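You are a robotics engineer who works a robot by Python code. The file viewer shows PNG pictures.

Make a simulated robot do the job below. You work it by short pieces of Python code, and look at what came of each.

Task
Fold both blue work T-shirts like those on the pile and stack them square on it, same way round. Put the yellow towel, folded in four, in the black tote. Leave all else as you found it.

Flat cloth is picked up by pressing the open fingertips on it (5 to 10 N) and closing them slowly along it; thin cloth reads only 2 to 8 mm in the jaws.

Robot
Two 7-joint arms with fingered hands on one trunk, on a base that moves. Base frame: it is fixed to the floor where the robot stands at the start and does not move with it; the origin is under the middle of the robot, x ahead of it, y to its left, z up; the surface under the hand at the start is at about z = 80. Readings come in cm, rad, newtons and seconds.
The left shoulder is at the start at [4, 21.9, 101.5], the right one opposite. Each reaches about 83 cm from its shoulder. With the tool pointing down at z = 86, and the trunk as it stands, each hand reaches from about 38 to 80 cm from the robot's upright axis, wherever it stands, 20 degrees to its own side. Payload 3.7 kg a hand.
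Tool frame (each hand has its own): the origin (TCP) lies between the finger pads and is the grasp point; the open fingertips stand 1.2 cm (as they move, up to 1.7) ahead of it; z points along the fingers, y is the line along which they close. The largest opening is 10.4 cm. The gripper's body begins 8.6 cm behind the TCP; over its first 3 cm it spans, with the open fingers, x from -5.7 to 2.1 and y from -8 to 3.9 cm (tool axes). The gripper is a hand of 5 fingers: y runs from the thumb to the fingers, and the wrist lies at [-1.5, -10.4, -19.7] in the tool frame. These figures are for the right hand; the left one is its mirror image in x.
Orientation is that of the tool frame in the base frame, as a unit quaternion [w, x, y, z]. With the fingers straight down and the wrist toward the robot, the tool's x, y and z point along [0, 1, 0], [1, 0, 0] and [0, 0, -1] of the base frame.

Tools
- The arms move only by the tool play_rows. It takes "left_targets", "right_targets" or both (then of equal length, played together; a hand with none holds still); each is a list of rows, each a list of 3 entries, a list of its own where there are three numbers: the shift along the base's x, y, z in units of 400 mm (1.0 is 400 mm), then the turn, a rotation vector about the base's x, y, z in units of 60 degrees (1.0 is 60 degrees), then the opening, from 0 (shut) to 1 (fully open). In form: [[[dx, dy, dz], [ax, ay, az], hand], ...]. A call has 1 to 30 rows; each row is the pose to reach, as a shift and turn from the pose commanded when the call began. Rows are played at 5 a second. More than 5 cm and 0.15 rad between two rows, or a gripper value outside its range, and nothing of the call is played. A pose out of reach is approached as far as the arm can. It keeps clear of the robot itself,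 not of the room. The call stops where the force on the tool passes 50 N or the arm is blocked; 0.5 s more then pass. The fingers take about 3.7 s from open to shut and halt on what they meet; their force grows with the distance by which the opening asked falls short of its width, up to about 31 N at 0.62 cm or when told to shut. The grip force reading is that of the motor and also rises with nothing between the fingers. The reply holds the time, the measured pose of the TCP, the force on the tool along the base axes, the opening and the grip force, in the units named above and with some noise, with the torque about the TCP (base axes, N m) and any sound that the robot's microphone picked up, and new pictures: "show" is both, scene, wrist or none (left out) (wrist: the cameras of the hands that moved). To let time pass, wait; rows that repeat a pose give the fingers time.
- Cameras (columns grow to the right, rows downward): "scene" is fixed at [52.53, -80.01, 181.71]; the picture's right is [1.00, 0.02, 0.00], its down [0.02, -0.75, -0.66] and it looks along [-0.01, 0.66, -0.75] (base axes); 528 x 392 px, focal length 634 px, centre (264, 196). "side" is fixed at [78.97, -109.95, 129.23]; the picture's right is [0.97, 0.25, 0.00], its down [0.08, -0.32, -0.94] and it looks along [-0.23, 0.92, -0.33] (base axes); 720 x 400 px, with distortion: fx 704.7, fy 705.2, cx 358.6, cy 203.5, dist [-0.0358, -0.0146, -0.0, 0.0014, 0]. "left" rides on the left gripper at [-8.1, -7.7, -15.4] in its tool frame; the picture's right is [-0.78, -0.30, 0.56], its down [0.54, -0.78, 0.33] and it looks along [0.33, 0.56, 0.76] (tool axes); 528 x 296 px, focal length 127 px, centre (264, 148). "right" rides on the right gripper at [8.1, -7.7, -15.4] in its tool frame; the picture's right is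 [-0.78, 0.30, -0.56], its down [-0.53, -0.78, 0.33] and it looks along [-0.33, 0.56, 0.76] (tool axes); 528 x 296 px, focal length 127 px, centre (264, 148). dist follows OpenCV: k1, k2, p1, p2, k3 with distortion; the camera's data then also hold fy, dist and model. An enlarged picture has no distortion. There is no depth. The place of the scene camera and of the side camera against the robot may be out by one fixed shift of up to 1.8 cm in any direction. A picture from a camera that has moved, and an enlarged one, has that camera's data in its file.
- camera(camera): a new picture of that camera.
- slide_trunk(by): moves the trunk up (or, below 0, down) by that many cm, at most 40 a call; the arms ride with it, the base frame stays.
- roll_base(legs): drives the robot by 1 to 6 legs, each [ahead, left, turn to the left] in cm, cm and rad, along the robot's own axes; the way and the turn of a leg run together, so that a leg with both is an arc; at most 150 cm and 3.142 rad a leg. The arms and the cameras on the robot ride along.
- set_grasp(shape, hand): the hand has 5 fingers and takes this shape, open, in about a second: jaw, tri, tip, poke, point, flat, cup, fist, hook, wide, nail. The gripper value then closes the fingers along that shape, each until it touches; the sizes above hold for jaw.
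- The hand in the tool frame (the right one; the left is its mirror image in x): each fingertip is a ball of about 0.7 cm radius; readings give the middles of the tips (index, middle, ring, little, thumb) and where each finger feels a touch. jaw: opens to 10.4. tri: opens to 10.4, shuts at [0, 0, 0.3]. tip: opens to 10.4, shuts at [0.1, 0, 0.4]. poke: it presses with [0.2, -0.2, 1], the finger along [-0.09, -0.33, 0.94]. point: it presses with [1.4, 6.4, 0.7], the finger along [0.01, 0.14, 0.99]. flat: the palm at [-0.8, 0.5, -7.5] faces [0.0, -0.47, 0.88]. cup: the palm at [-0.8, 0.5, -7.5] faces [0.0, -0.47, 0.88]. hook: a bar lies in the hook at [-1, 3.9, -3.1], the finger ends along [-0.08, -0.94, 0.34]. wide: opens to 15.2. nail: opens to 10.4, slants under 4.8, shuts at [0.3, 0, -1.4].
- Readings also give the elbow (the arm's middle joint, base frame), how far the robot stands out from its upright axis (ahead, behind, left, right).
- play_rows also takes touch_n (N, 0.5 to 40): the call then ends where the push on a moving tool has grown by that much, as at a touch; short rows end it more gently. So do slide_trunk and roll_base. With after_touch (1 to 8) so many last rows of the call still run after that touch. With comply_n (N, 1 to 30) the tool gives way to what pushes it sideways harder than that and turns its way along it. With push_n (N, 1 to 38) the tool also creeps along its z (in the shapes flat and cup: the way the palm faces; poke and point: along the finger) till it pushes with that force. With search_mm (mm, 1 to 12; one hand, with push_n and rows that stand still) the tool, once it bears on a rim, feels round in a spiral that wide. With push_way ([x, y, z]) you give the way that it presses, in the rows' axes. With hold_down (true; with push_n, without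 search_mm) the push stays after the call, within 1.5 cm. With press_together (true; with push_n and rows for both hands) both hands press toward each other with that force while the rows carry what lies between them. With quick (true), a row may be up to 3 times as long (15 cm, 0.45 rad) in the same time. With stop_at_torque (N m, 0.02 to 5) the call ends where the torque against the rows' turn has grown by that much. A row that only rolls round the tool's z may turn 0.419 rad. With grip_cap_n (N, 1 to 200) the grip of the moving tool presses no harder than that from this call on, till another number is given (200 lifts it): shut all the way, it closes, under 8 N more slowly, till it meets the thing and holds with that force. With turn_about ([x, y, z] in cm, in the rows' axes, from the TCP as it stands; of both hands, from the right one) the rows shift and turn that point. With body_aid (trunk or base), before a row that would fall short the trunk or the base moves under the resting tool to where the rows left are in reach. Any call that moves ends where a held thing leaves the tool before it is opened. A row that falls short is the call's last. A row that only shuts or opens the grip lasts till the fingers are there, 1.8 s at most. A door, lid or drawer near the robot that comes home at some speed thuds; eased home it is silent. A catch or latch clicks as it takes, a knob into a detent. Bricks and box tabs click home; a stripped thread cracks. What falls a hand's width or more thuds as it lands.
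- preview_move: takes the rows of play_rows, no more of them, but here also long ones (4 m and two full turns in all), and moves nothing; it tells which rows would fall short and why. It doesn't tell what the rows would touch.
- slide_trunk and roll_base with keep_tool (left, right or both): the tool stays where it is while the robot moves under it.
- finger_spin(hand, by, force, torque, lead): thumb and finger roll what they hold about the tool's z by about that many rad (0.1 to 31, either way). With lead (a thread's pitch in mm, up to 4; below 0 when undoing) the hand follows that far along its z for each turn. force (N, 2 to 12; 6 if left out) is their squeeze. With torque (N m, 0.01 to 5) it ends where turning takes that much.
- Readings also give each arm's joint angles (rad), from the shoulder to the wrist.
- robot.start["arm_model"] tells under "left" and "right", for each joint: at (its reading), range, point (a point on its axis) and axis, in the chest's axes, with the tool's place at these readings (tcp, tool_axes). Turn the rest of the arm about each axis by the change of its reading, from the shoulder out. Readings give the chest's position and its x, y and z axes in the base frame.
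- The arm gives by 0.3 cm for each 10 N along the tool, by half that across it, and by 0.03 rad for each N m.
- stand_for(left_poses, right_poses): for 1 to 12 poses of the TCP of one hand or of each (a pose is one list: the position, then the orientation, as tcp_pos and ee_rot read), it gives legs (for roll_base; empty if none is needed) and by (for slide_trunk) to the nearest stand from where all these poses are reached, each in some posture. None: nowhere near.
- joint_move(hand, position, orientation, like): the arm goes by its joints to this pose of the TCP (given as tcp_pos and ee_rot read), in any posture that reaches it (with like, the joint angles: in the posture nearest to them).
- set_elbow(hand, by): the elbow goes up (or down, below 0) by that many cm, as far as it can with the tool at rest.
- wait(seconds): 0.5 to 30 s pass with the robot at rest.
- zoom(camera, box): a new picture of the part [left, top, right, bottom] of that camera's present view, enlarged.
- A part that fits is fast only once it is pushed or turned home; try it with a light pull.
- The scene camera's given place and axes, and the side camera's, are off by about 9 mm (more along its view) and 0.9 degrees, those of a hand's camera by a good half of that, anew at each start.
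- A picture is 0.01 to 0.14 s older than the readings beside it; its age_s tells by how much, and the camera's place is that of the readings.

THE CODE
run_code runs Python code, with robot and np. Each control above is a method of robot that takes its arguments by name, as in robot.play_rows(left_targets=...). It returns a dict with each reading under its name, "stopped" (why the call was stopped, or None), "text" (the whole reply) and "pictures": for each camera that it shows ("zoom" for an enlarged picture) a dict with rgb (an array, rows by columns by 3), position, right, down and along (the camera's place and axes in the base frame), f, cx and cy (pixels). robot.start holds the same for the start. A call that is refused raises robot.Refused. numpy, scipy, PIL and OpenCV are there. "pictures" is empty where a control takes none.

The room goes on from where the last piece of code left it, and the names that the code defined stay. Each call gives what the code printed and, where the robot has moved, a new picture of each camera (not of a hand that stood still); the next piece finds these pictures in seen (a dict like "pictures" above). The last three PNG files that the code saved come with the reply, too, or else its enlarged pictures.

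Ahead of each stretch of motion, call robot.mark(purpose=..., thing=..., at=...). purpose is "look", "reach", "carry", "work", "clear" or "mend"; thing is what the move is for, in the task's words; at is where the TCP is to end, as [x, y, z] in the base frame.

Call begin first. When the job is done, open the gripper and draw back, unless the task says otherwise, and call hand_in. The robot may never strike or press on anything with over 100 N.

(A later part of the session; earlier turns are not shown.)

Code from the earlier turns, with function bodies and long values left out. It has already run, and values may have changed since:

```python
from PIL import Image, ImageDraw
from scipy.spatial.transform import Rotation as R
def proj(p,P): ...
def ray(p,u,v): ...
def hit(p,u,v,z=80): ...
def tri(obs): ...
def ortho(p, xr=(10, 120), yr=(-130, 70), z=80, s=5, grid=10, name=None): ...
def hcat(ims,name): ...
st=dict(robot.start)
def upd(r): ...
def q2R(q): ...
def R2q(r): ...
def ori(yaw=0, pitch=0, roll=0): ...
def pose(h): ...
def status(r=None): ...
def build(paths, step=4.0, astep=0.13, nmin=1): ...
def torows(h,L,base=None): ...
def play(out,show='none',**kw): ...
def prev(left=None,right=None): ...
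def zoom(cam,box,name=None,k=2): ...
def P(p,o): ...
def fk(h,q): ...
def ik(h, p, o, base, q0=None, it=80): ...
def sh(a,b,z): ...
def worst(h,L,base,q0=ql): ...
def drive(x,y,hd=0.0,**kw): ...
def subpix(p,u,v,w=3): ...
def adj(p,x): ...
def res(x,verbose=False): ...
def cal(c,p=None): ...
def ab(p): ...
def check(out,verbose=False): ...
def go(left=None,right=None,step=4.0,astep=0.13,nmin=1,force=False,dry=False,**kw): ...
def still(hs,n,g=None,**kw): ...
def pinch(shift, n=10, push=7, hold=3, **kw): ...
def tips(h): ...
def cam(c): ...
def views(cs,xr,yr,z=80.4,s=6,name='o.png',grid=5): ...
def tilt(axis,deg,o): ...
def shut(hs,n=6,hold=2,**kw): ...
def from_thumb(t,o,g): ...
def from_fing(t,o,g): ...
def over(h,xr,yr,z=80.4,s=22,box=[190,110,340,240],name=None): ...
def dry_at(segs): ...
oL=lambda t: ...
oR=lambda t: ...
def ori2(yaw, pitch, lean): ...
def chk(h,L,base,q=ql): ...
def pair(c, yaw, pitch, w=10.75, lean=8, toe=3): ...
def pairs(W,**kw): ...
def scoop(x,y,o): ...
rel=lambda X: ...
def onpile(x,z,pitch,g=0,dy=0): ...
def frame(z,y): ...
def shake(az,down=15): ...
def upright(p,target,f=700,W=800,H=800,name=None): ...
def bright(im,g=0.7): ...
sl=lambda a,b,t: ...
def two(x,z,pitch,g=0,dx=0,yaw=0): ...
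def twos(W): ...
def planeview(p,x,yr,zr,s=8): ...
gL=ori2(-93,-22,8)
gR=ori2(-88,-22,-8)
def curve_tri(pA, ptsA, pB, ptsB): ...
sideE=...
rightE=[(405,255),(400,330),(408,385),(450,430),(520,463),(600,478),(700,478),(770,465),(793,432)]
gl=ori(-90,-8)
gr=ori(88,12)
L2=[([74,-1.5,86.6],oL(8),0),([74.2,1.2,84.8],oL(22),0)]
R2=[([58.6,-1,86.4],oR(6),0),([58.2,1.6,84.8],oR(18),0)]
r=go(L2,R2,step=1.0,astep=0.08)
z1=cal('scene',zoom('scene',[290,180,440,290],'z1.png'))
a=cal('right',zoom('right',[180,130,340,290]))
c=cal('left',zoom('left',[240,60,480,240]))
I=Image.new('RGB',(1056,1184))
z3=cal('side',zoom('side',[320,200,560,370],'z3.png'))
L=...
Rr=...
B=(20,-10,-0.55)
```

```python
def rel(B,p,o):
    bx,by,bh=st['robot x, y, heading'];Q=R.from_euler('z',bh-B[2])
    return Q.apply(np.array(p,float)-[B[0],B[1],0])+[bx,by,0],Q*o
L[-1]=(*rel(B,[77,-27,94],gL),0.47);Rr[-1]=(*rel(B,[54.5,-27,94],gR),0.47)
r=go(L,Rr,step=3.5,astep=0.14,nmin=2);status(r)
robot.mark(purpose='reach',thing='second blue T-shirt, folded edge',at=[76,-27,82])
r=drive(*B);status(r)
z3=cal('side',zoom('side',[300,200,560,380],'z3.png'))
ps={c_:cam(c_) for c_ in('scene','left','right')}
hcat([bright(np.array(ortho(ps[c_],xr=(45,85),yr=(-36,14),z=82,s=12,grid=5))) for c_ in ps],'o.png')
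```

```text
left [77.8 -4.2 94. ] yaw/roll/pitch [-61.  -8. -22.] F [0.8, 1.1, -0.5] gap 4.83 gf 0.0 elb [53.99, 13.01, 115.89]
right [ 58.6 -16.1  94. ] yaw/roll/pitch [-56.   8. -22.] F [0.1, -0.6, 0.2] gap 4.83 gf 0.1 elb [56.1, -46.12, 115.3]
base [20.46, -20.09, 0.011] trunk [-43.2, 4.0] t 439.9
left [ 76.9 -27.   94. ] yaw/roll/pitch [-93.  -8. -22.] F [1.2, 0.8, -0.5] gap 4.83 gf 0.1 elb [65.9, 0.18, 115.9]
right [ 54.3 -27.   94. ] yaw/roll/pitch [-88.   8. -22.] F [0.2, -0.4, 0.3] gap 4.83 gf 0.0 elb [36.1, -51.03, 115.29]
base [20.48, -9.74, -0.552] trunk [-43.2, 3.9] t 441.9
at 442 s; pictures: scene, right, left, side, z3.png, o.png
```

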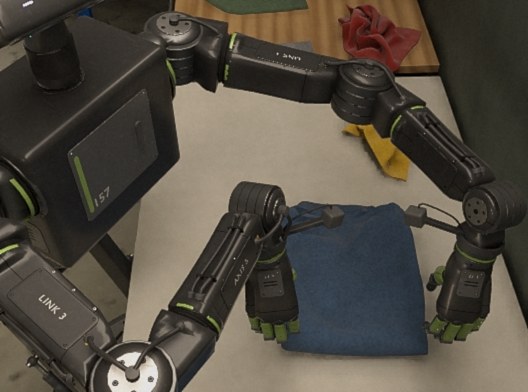

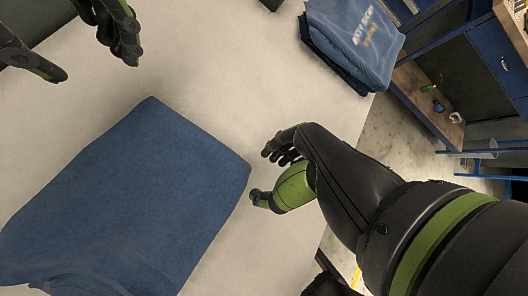

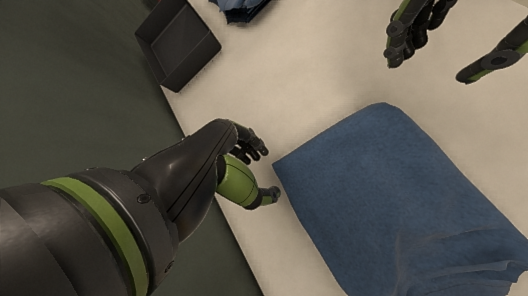

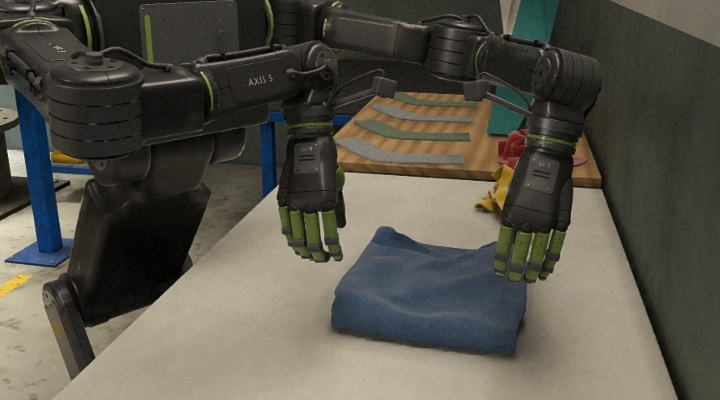

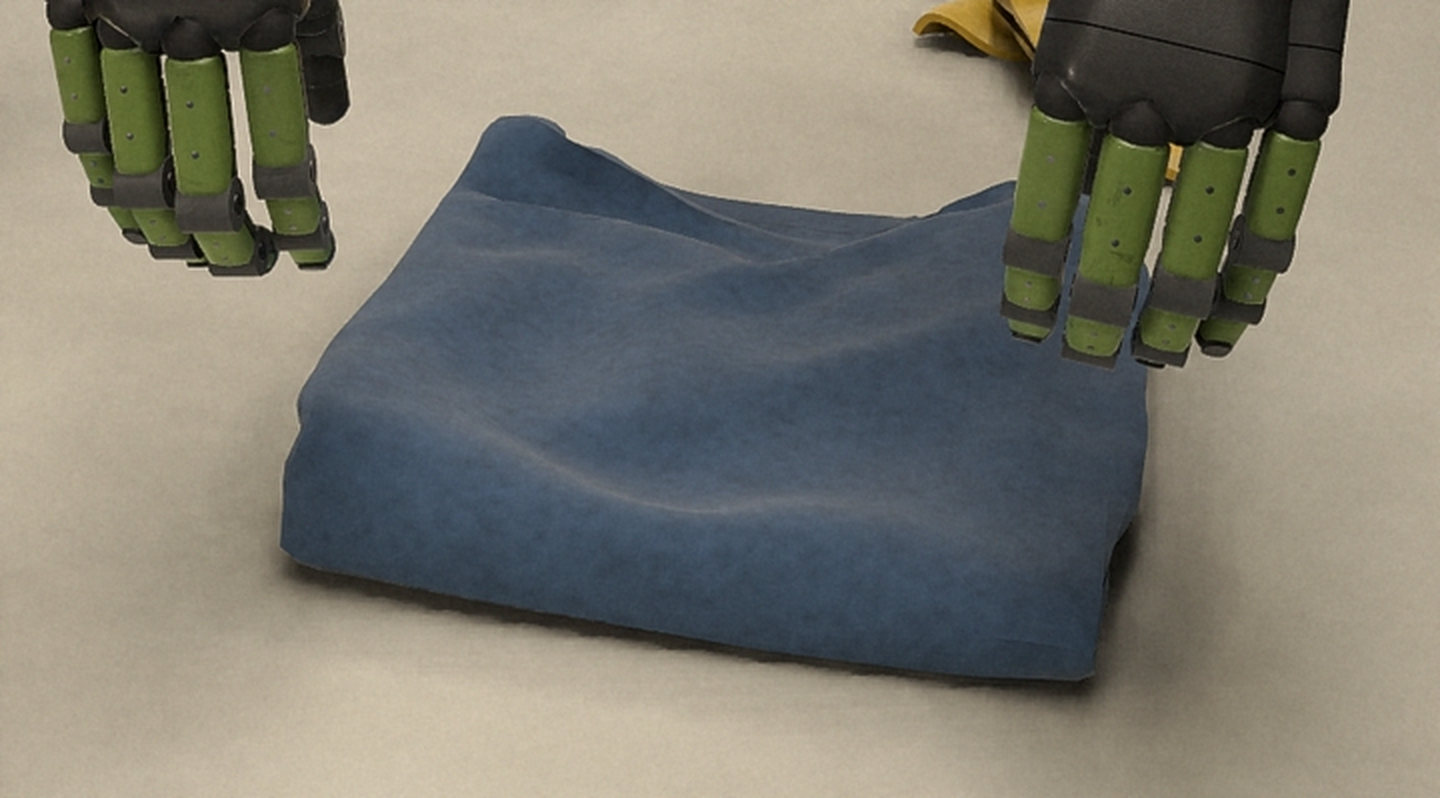

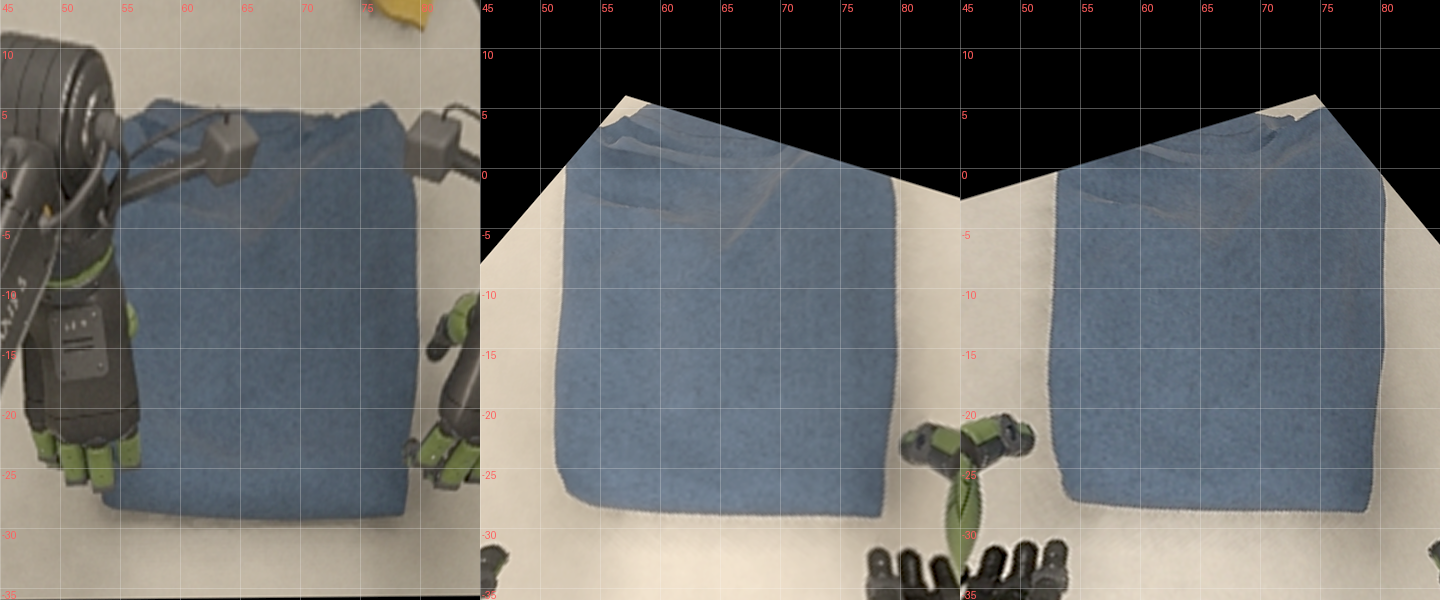

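```python
L=[(from_fing([76.2,-30.1,88],gL,0.47),gL,0.47)]+scoop(76.0,-30.1,gL)
Rr=[(from_fing([55.8,-29.6,88],gR,0.47),gR,0.47)]+scoop(56.2,-29.6,gR)
print(go(L,Rr,dry=True))
r=go(L[:3],Rr[:3],step=2.2);status(r)
r=go(L[3:]+[L[-1]],Rr[3:]+[Rr[-1]],step=0.8,nmin=3,grip_cap_n=13);status(r)
print(st['left_fingertips'],st['right_fingertips'])
z3=cal('side',zoom('side',[300,220,560,380],'z3.png'))
a=cal('right',zoom('right',[130,110,330,260]));c=cal('left',zoom('left',[200,110,400,260]))
hcat([bright(c['rgb']),bright(a['rgb'])],'z2.png')
```

```text
every row is in reach
True
left [ 76.4 -27.3  82.6] yaw/roll/pitch [-93.  -8. -22.] F [1.3, 0.6, -0.5] gap 4.83 gf 0.0 elb [64.2, -1.42, 110.21]
right [ 55.9 -26.7  82.6] yaw/roll/pitch [-88.   8. -22.] F [-0.1, -0.9, 0.3] gap 4.83 gf 0.1 elb [35.8, -49.19, 109.4]
base [20.48, -9.74, -0.551] trunk [-43.2, 3.9] t 443.8
left [ 76.2 -26.4  81.9] yaw/roll/pitch [-93.  -8. -22.] F [1.2, 0.4, 0.8] gap 1.26 gf 12.9 elb [64.41, -0.6, 109.8]
right [ 56.1 -26.   82. ] yaw/roll/pitch [-88.   8. -22.] F [-0.4, -1.4, 5.1] gap 1.5 gf 13.3 elb [36.11, -48.5, 108.89]
base [20.48, -9.74, -0.551] trunk [-43.2, 3.9] t 446.8
[[-0.63, 1.34, 0.39], [1.1, 1.22, 0.23], [2.83, 0.84, -0.04], [4.19, 1.13, -1.17], [-0.08, -0.6, 0.05]] [[0.55, 1.29, 0.39], [-1.07, 1.44, 0.33], [-2.84, 1.09, 0.03], [-4.3, 1.18, -1.23], [0.05, -0.93, 0.14]]
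at 447 s; pictures: scene, right, left, side, z3.png, z2.png
```

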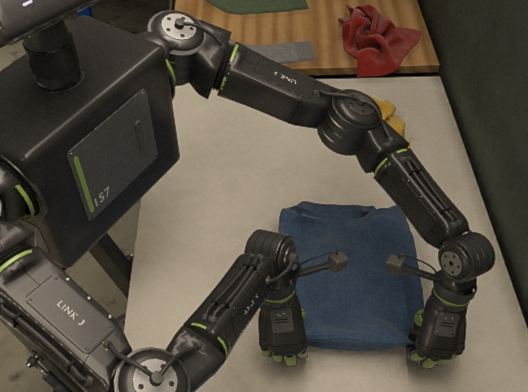

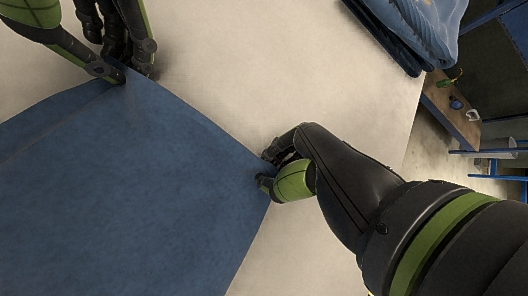

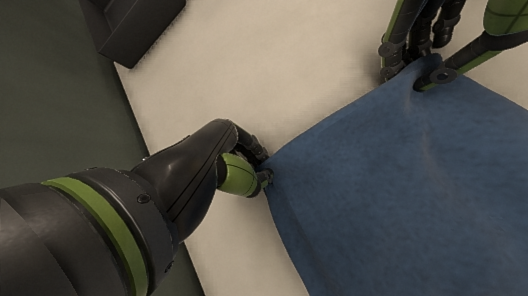

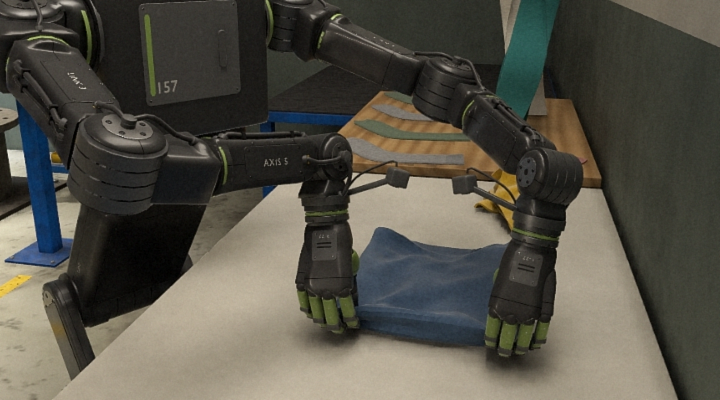

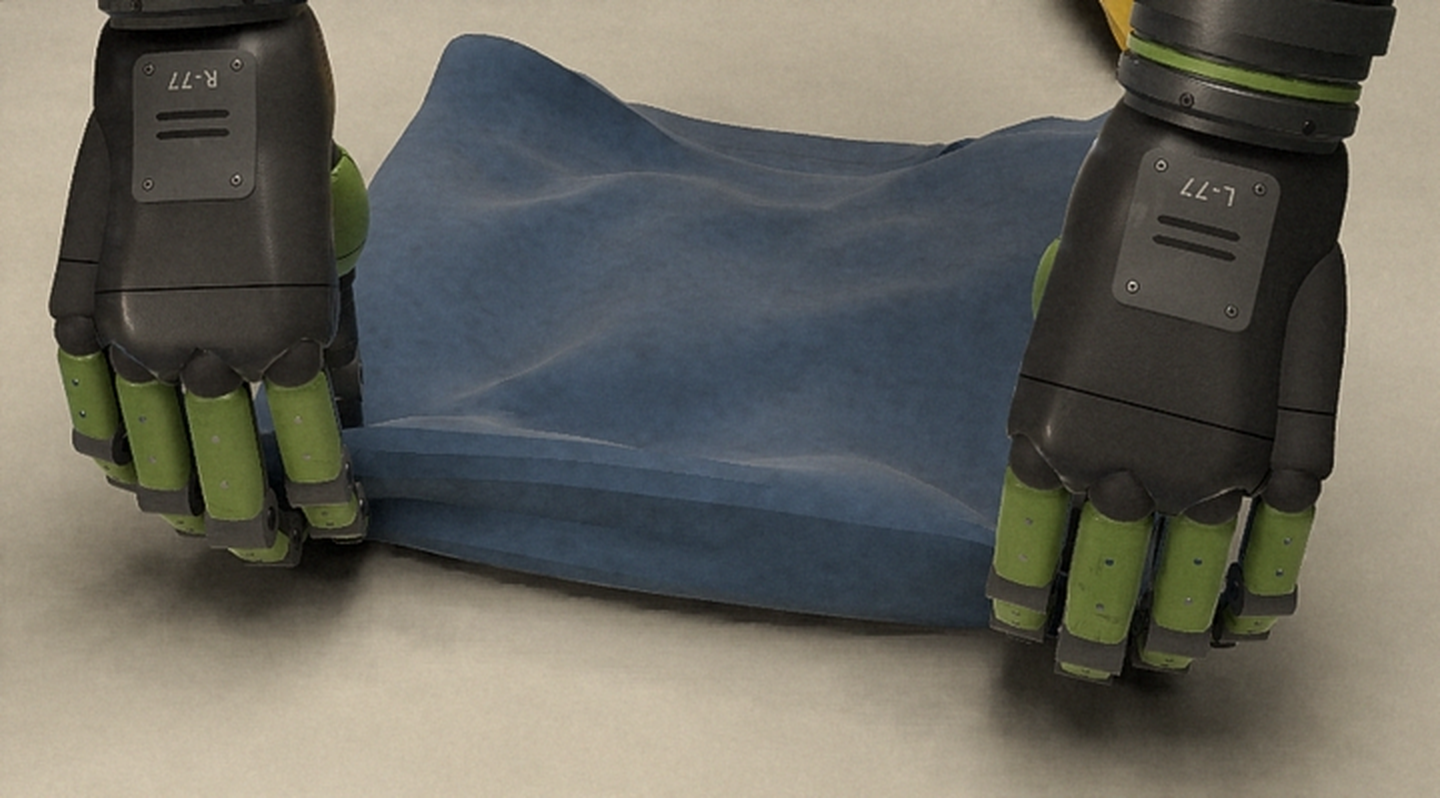

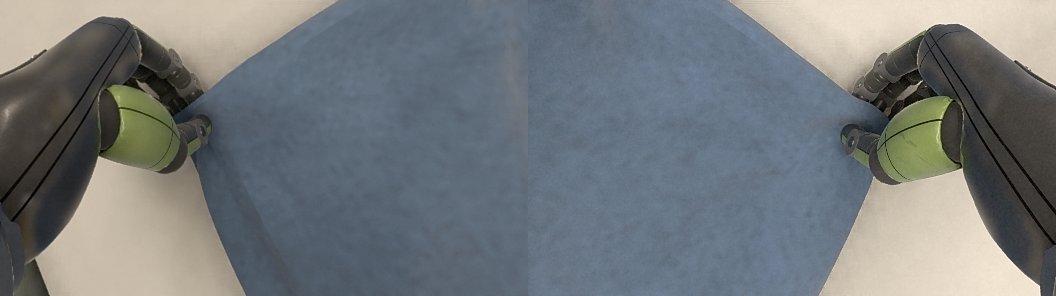

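```python
robot.mark(purpose='carry',thing='second blue T-shirt, to the pile',at=[32.4,-74,89.5])
W=[([66.15,-26.0,85],-90,-20),([66.3,-25,93],-87,-13),([66.8,-25.5,104],-75,0),([68,-31,115.5],-54,12),([68.8,-38.5,125.5],-33,20)]
L,Rr=pairs(W,w=10.2)
print(go(L,Rr,dry=True))
r=go(L,Rr,step=2.6,astep=0.09,grip_cap_n=12);status(r)
z3=cal('side',zoom('side',[250,0,600,400],'z3.png'))
```

```text
every row is in reach
True
left [ 74.4 -30.  125.4] yaw/roll/pitch [-36.  -8.  20.] F [-0.3, -0.1, -0.4] gap 1.05 gf 11.5 elb [65.8, 8.88, 127.1]
right [ 63.3 -47.1 125.4] yaw/roll/pitch [-30.   8.  20.] F [0.4, -0.4, -0.3] gap 1.15 gf 12.5 elb [22.8, -57.3, 133.19]
base [20.48, -9.74, -0.551] trunk [-43.2, 3.9] t 452.3
at 453 s; pictures: scene, right, left, side, z3.png
```

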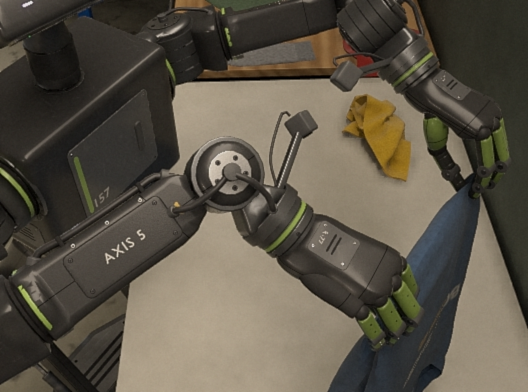

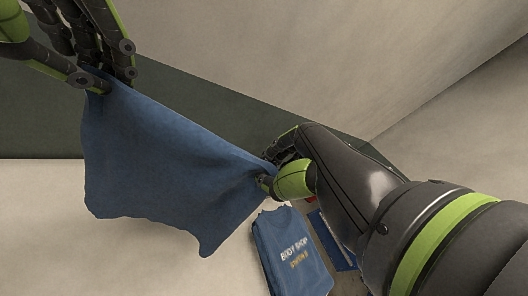

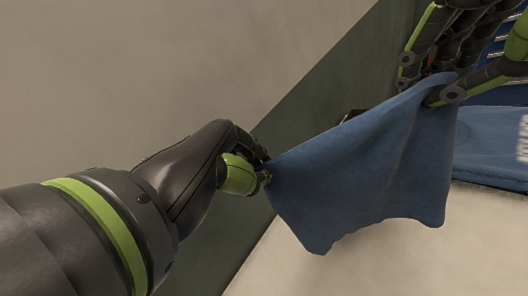

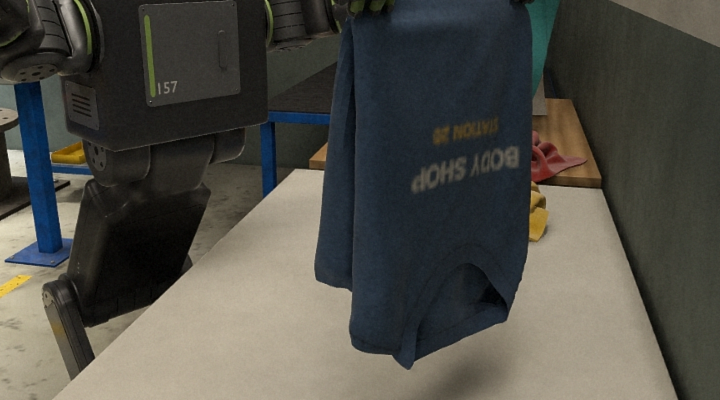

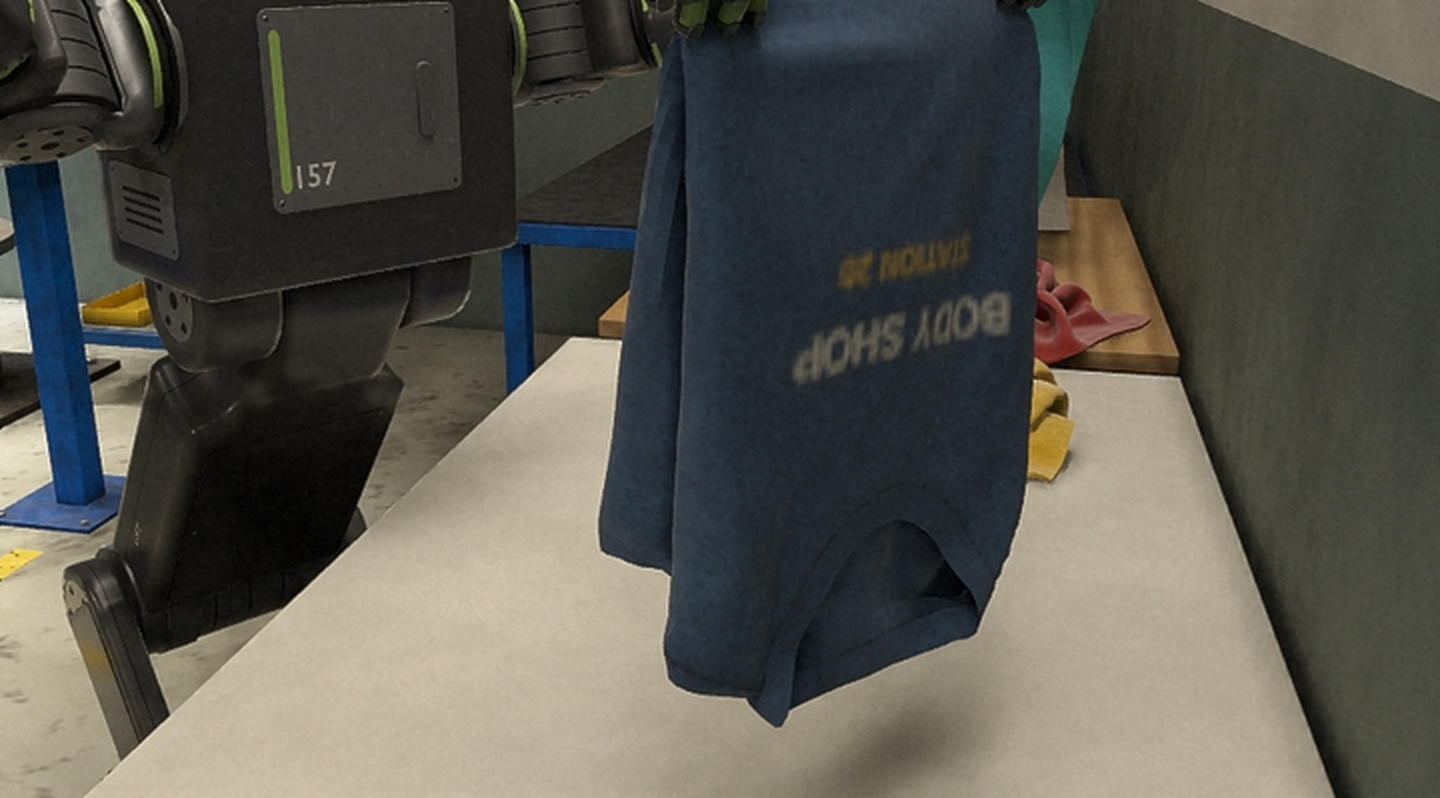

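```python
def legs_for(pts):
    bx,by,bh=st['robot x, y, heading'];out=[]
    for x,y,hd in pts:
        d=R.from_euler('z',-bh).apply([x-bx,y-by,0]);dt=hd-bh
        if abs(dt)<0.02: dt=0.0
        else: d=R.from_euler('z',-dt/2).apply(d)*((dt/2)/np.sin(dt/2))
        out.append([float(d[0]),float(d[1]),float(dt)]);bx,by,bh=x,y,bh+dt
    return out
# height of the lowest corner, on the plane under the hands
pc=(pose('left')[0]+pose('right')[0])/2;nrm=np.array([np.cos(np.radians(-33)),np.sin(np.radians(-33)),0])
for u,v in((780,725),(978,632),(600,550)):
    d=ray(z3,u/2,v/2);t=((pc+1.5*nrm-z3['position'])@nrm)/(d@nrm);print(np.round(z3['position']+t*d,1))
lg=legs_for([(-2,-44,-0.24),(-6,-86,0.05)]);print(lg)
r=upd(robot.roll_base(legs=lg));status(r)
a=cal('right',zoom('right',[0,40,400,296]));c=cal('left',zoom('left',[128,40,528,296]))
I=Image.new('RGB',(1056,1184));I.paste(bright(a['rgb']).resize((1056,592),Image.LANCZOS),(0,0));I.paste(bright(c['rgb']).resize((1056,592),Image.LANCZOS),(0,592));I.save('z2.png')
ps={c_:cam(c_) for c_ in('left','right')}
hcat([bright(np.array(ortho(ps[c_],xr=(20,80),yr=(-110,-58),z=86,s=11,grid=5))) for c_ in ps],'o.png')
```

```text
[ 67.  -44.1  87. ]
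[ 76.9 -29.   86.2]
[ 60.3 -54.5 101.6]
[[-7.575790960693561, -40.43890160088002, 0.31100000000000005], [0.002044668962958174, -42.338250570935045, 0.29]]
left [ 49.4 -72.6 125.4] yaw/roll/pitch [-2. -8. 20.] F [-0.2, -0.2, -0.4] gap 1.05 gf 12.0 elb [20.52, -45.21, 127.1]
right [ 49.7 -93.1 125.4] yaw/roll/pitch [ 4.  8. 20.] F [0.4, -0.1, -0.4] gap 1.01 gf 11.6 elb [21.69, -124.21, 133.11]
base [-6.93, -86.4, 0.043] trunk [-43.2, 4.0] t 459.7
at 461 s; pictures: scene, right, left, side, z2.png, o.png
```

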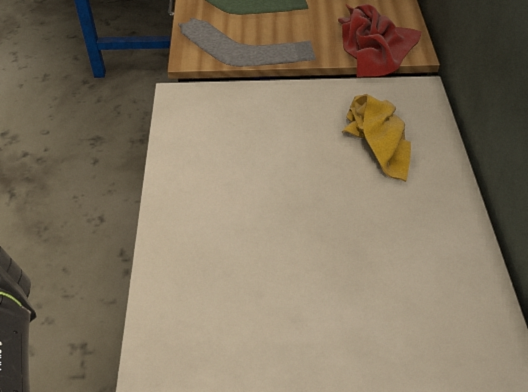

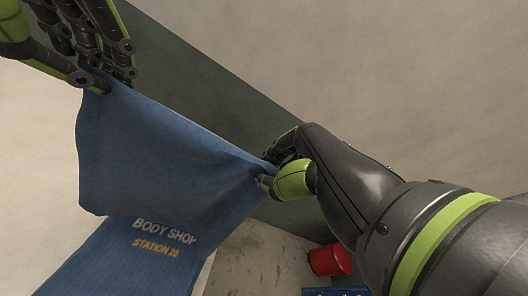

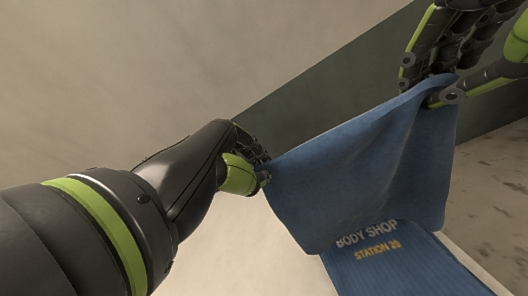

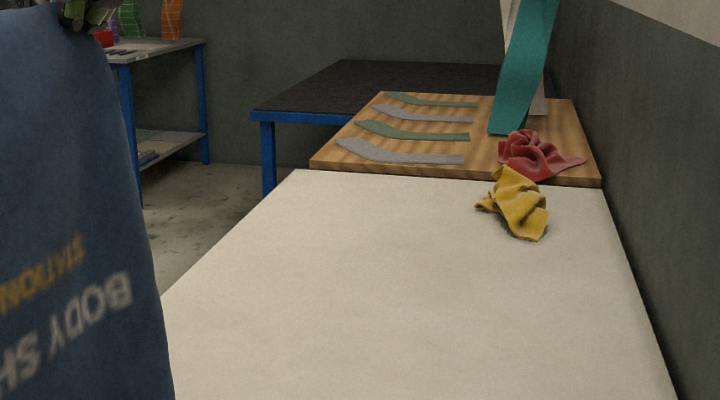

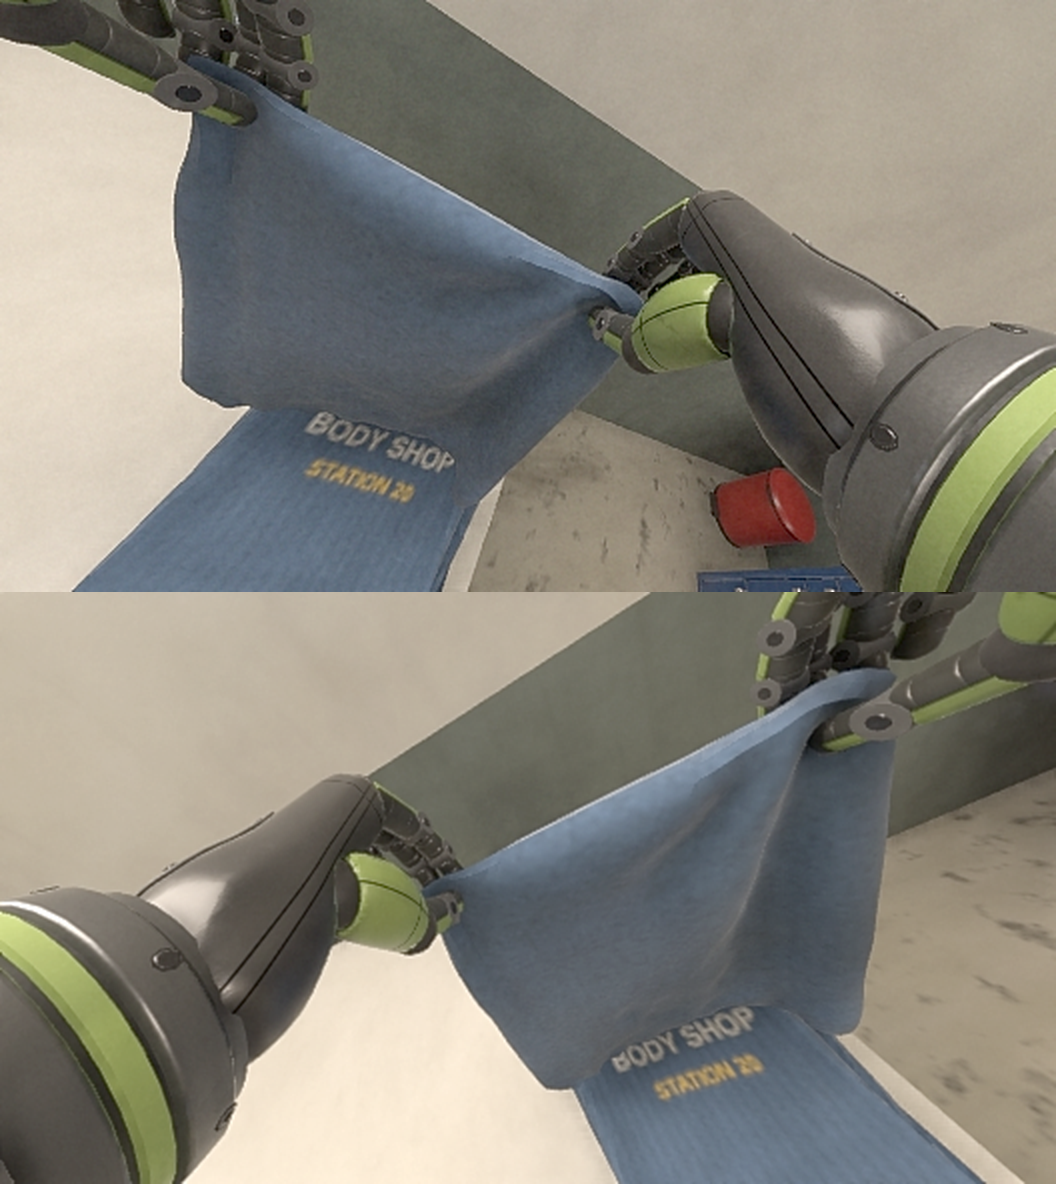

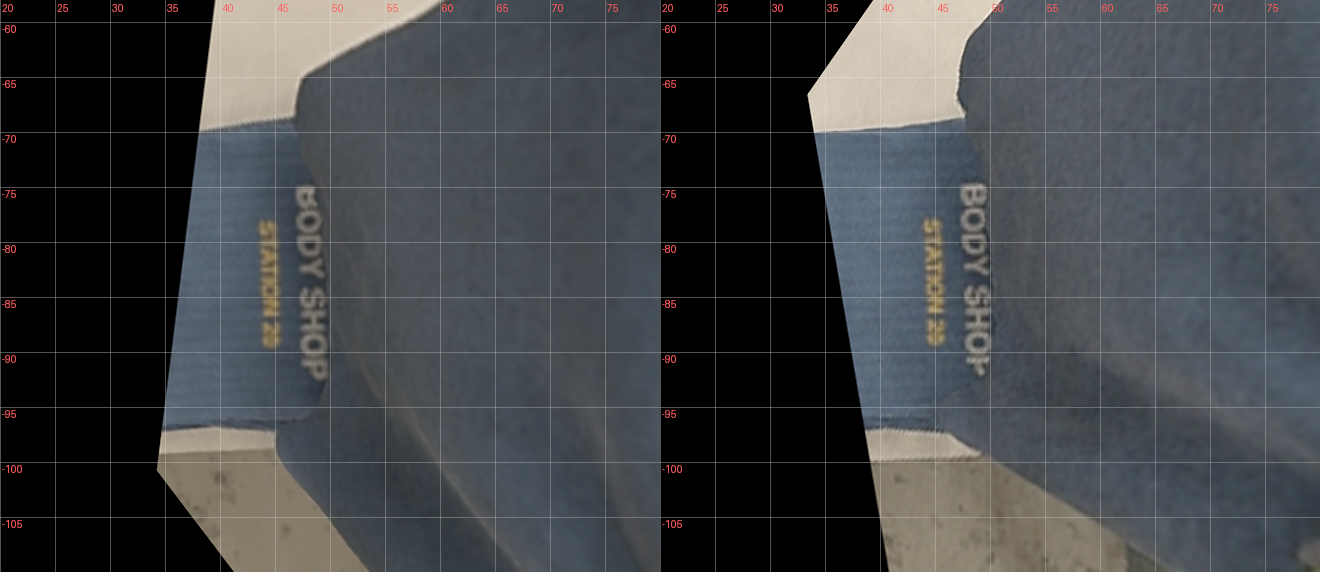

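```python
print(tri([(a,183/2,378/2),(c,548/2,(1085-592)/2)]),tri([(a,468/2,505/2),(c,858/2,(1030-592)/2)]))
W1=[onpile(56,125.6,22),onpile(66.8,125,25),onpile(67.3,117.6,25)]
W2=[onpile(61,116.4,27),onpile(53,112.5,30),onpile(45,105.8,35),onpile(38,97.4,40),onpile(34,92,45),onpile(32.6,89.6,45)]
L,Rr=pairs(W1+W2,w=10.2);print(go(L,Rr,dry=True))
L,Rr=pairs(W1,w=10.2)
r=go(L,Rr,step=1.8,astep=0.08);status(r)
a=cal('right',zoom('right',[0,40,400,296]));c=cal('left',zoom('left',[128,40,528,296]))
I=Image.new('RGB',(1056,1184));I.paste(bright(a['rgb']).resize((1056,592),Image.LANCZOS),(0,0));I.paste(bright(c['rgb']).resize((1056,592),Image.LANCZOS),(0,592));I.save('z2.png')
ps={c_:cam(c_) for c_ in('left','right')}
hcat([bright(np.array(ortho(ps[c_],xr=(35,95),yr=(-110,-58),z=86.5,s=11,grid=5))) for c_ in ps],'o.png')
```

```text
(array([ 44.58584722, -69.35949638, 101.80561449]), [0.1857807498008928, 0.18578074980088813]) (array([ 43.17154197, -93.76541887,  99.98920021]), [0.30271519889683085, 0.30271519889683735])
every row is in reach
True
left [ 66.7 -71.9 117.7] yaw/roll/pitch [ 0. -8. 25.] F [-0.2, -0.1, -0.3] gap 1.05 gf 12.1 elb [25.5, -52.32, 122.49]
right [ 67.9 -92.2 117.6] yaw/roll/pitch [ 7.  8. 25.] F [0.6, -0.2, -0.6] gap 1.01 gf 12.2 elb [27.8, -116.29, 126.91]
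base [-6.92, -86.41, 0.043] trunk [-43.2, 4.0] t 465.8
at 466 s; pictures: scene, right, left, side, z2.png, o.png
```

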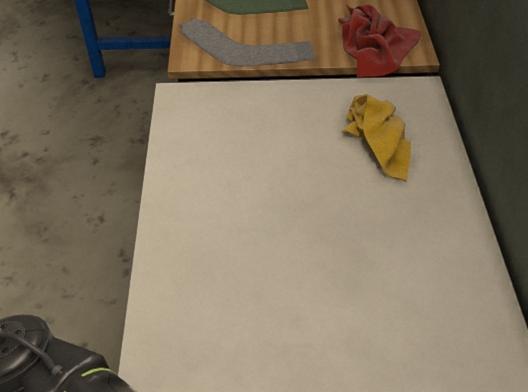

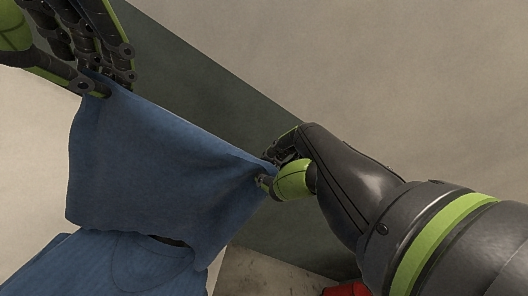

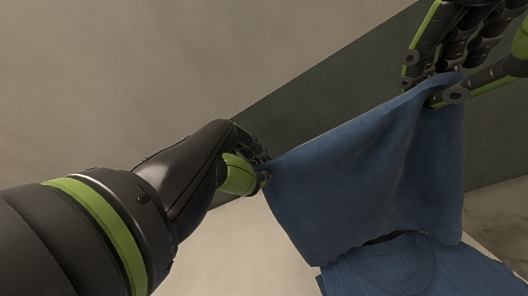

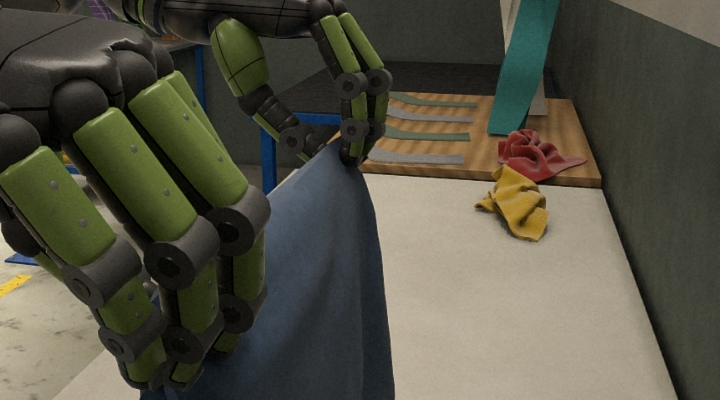

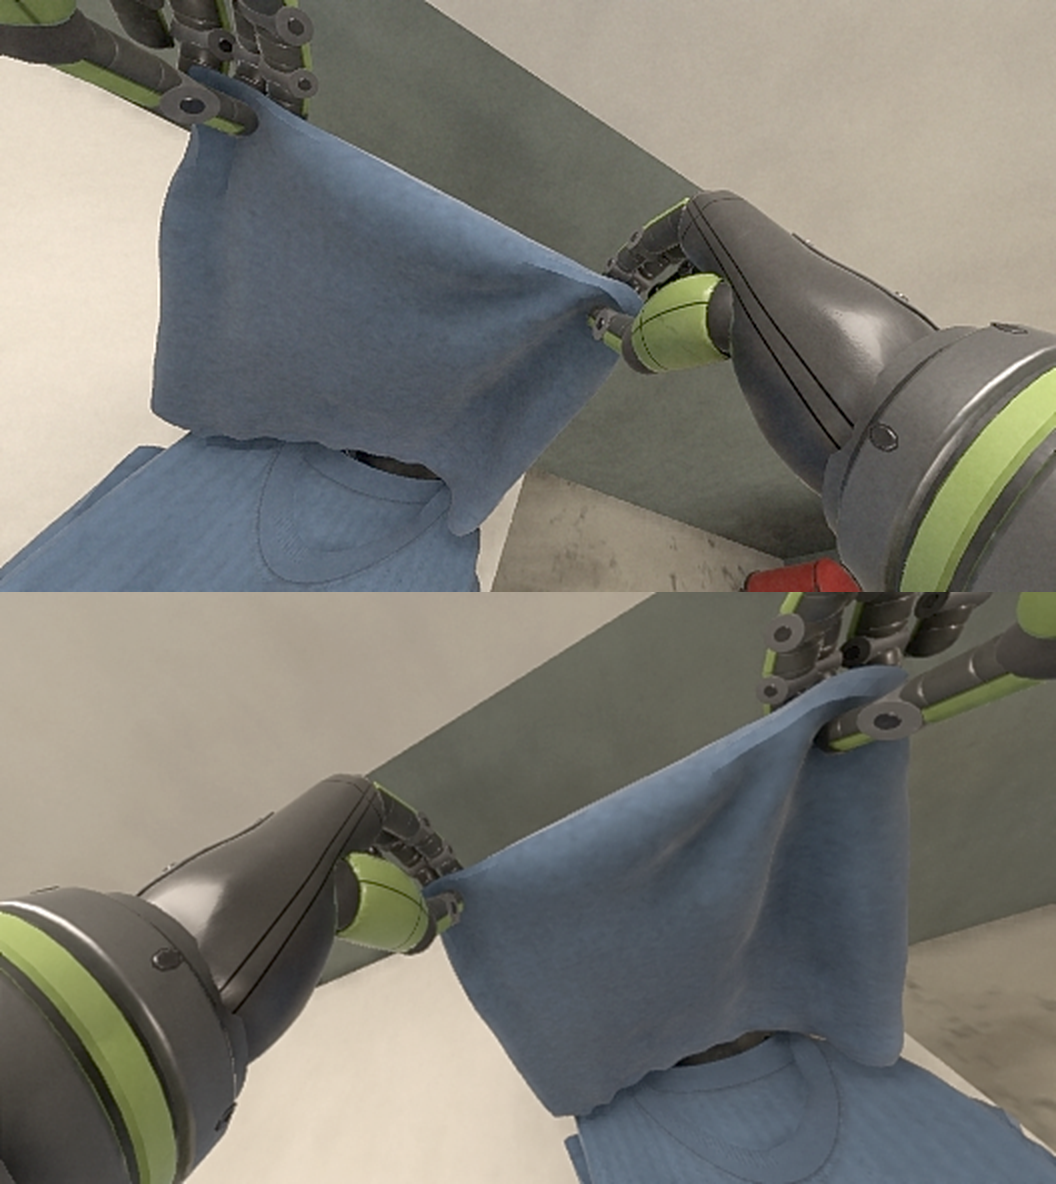

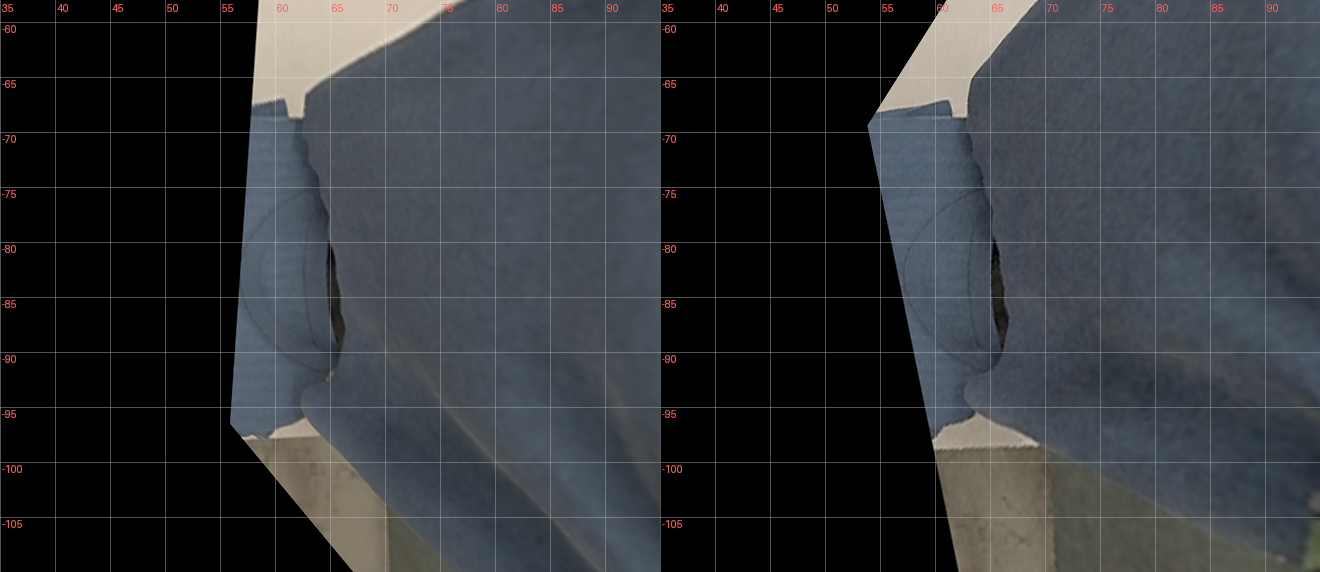

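```python
print(tri([(a,151/2,406/2),(c,556/2,(1113-592)/2)]),tri([(a,466/2,533/2),(c,898/2,(1062-592)/2)]))
for o in curve_tri(a,[(190,430),(260,437),(330,447),(400,460),(440,478)],c,[(u,v-592) for u,v in[(556,1113),(590,1112),(640,1080),(690,1055),(740,1037),(790,1032),(830,1042),(860,1062),(898,1062)]]):print(o)
print('pile collar',tri([(a,440/2,482/2),(c,800/2,(1035-592)/2)]),tri([(a,163/2,447/2),(c,575/2,(1135-592)/2)]))
```

```text
(array([ 61.58799083, -68.83451502,  94.25348942]), [0.3013863539107305, 0.30138635391072655]) (array([ 61.80805003, -93.71161061,  90.81363109]), [0.2784240606955315, 0.278424060695536])
(array([ 60.1, -74.8, 100.9]), 0.0)
(array([ 61.2, -77.3,  99.5]), 0.0)
(array([ 61.8, -81.2, 100.1]), 0.0)
(array([ 64. , -85.3,  94.3]), 0.15)
(array([ 81.3, -92.6,  32.5]), 0.0)
pile collar (array([ 63.870731  , -89.31963855,  92.83520764]), [0.2776506955945151, 0.2776506955944992]) (array([ 61.417437  , -68.10610308,  86.07641677]), [0.24181104578654572, 0.24181104578652515])
at 466 s; pictures: none, as the robot has not moved
```

```python
W2=[onpile(65.5,113.3,25),onpile(61,111.8,27),onpile(53.5,109.6,30),onpile(45.5,104.6,35),onpile(38.5,97.4,40),onpile(34.6,92.5,44)]
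L,Rr=pairs(W2,w=10.2)
r=go(L,Rr,step=1.6,astep=0.08);status(r)
a=cal('right',zoom('right',[0,0,400,296]));c=cal('left',zoom('left',[128,0,528,296]))
I=Image.new('RGB',(1056,1184));I.paste(bright(a['rgb']).resize((1056,592),Image.LANCZOS),(0,0));I.paste(bright(c['rgb']).resize((1056,592),Image.LANCZOS),(0,592));I.save('z2.png')
ps={c_:cam(c_) for c_ in('left','right')}
hcat([bright(np.array(ortho(ps[c_],xr=(22,82),yr=(-110,-58),z=88,s=11,grid=5))) for c_ in ps],'o.png')
```

```text
left [ 34.  -73.9  92.5] yaw/roll/pitch [ 0. -8. 44.] F [0.1, 0.2, 1.2] gap 1.05 gf 12.2 elb [13.37, -42.59, 103.89]
right [ 35.2 -94.3  92.5] yaw/roll/pitch [ 6.  8. 44.] F [0.9, 0.1, 0.1] gap 1.01 gf 12.1 elb [21.5, -126.11, 108.02]
base [-6.92, -86.41, 0.043] trunk [-43.2, 4.0] t 473.1
at 473 s; pictures: scene, right, left, side, z2.png, o.png
```

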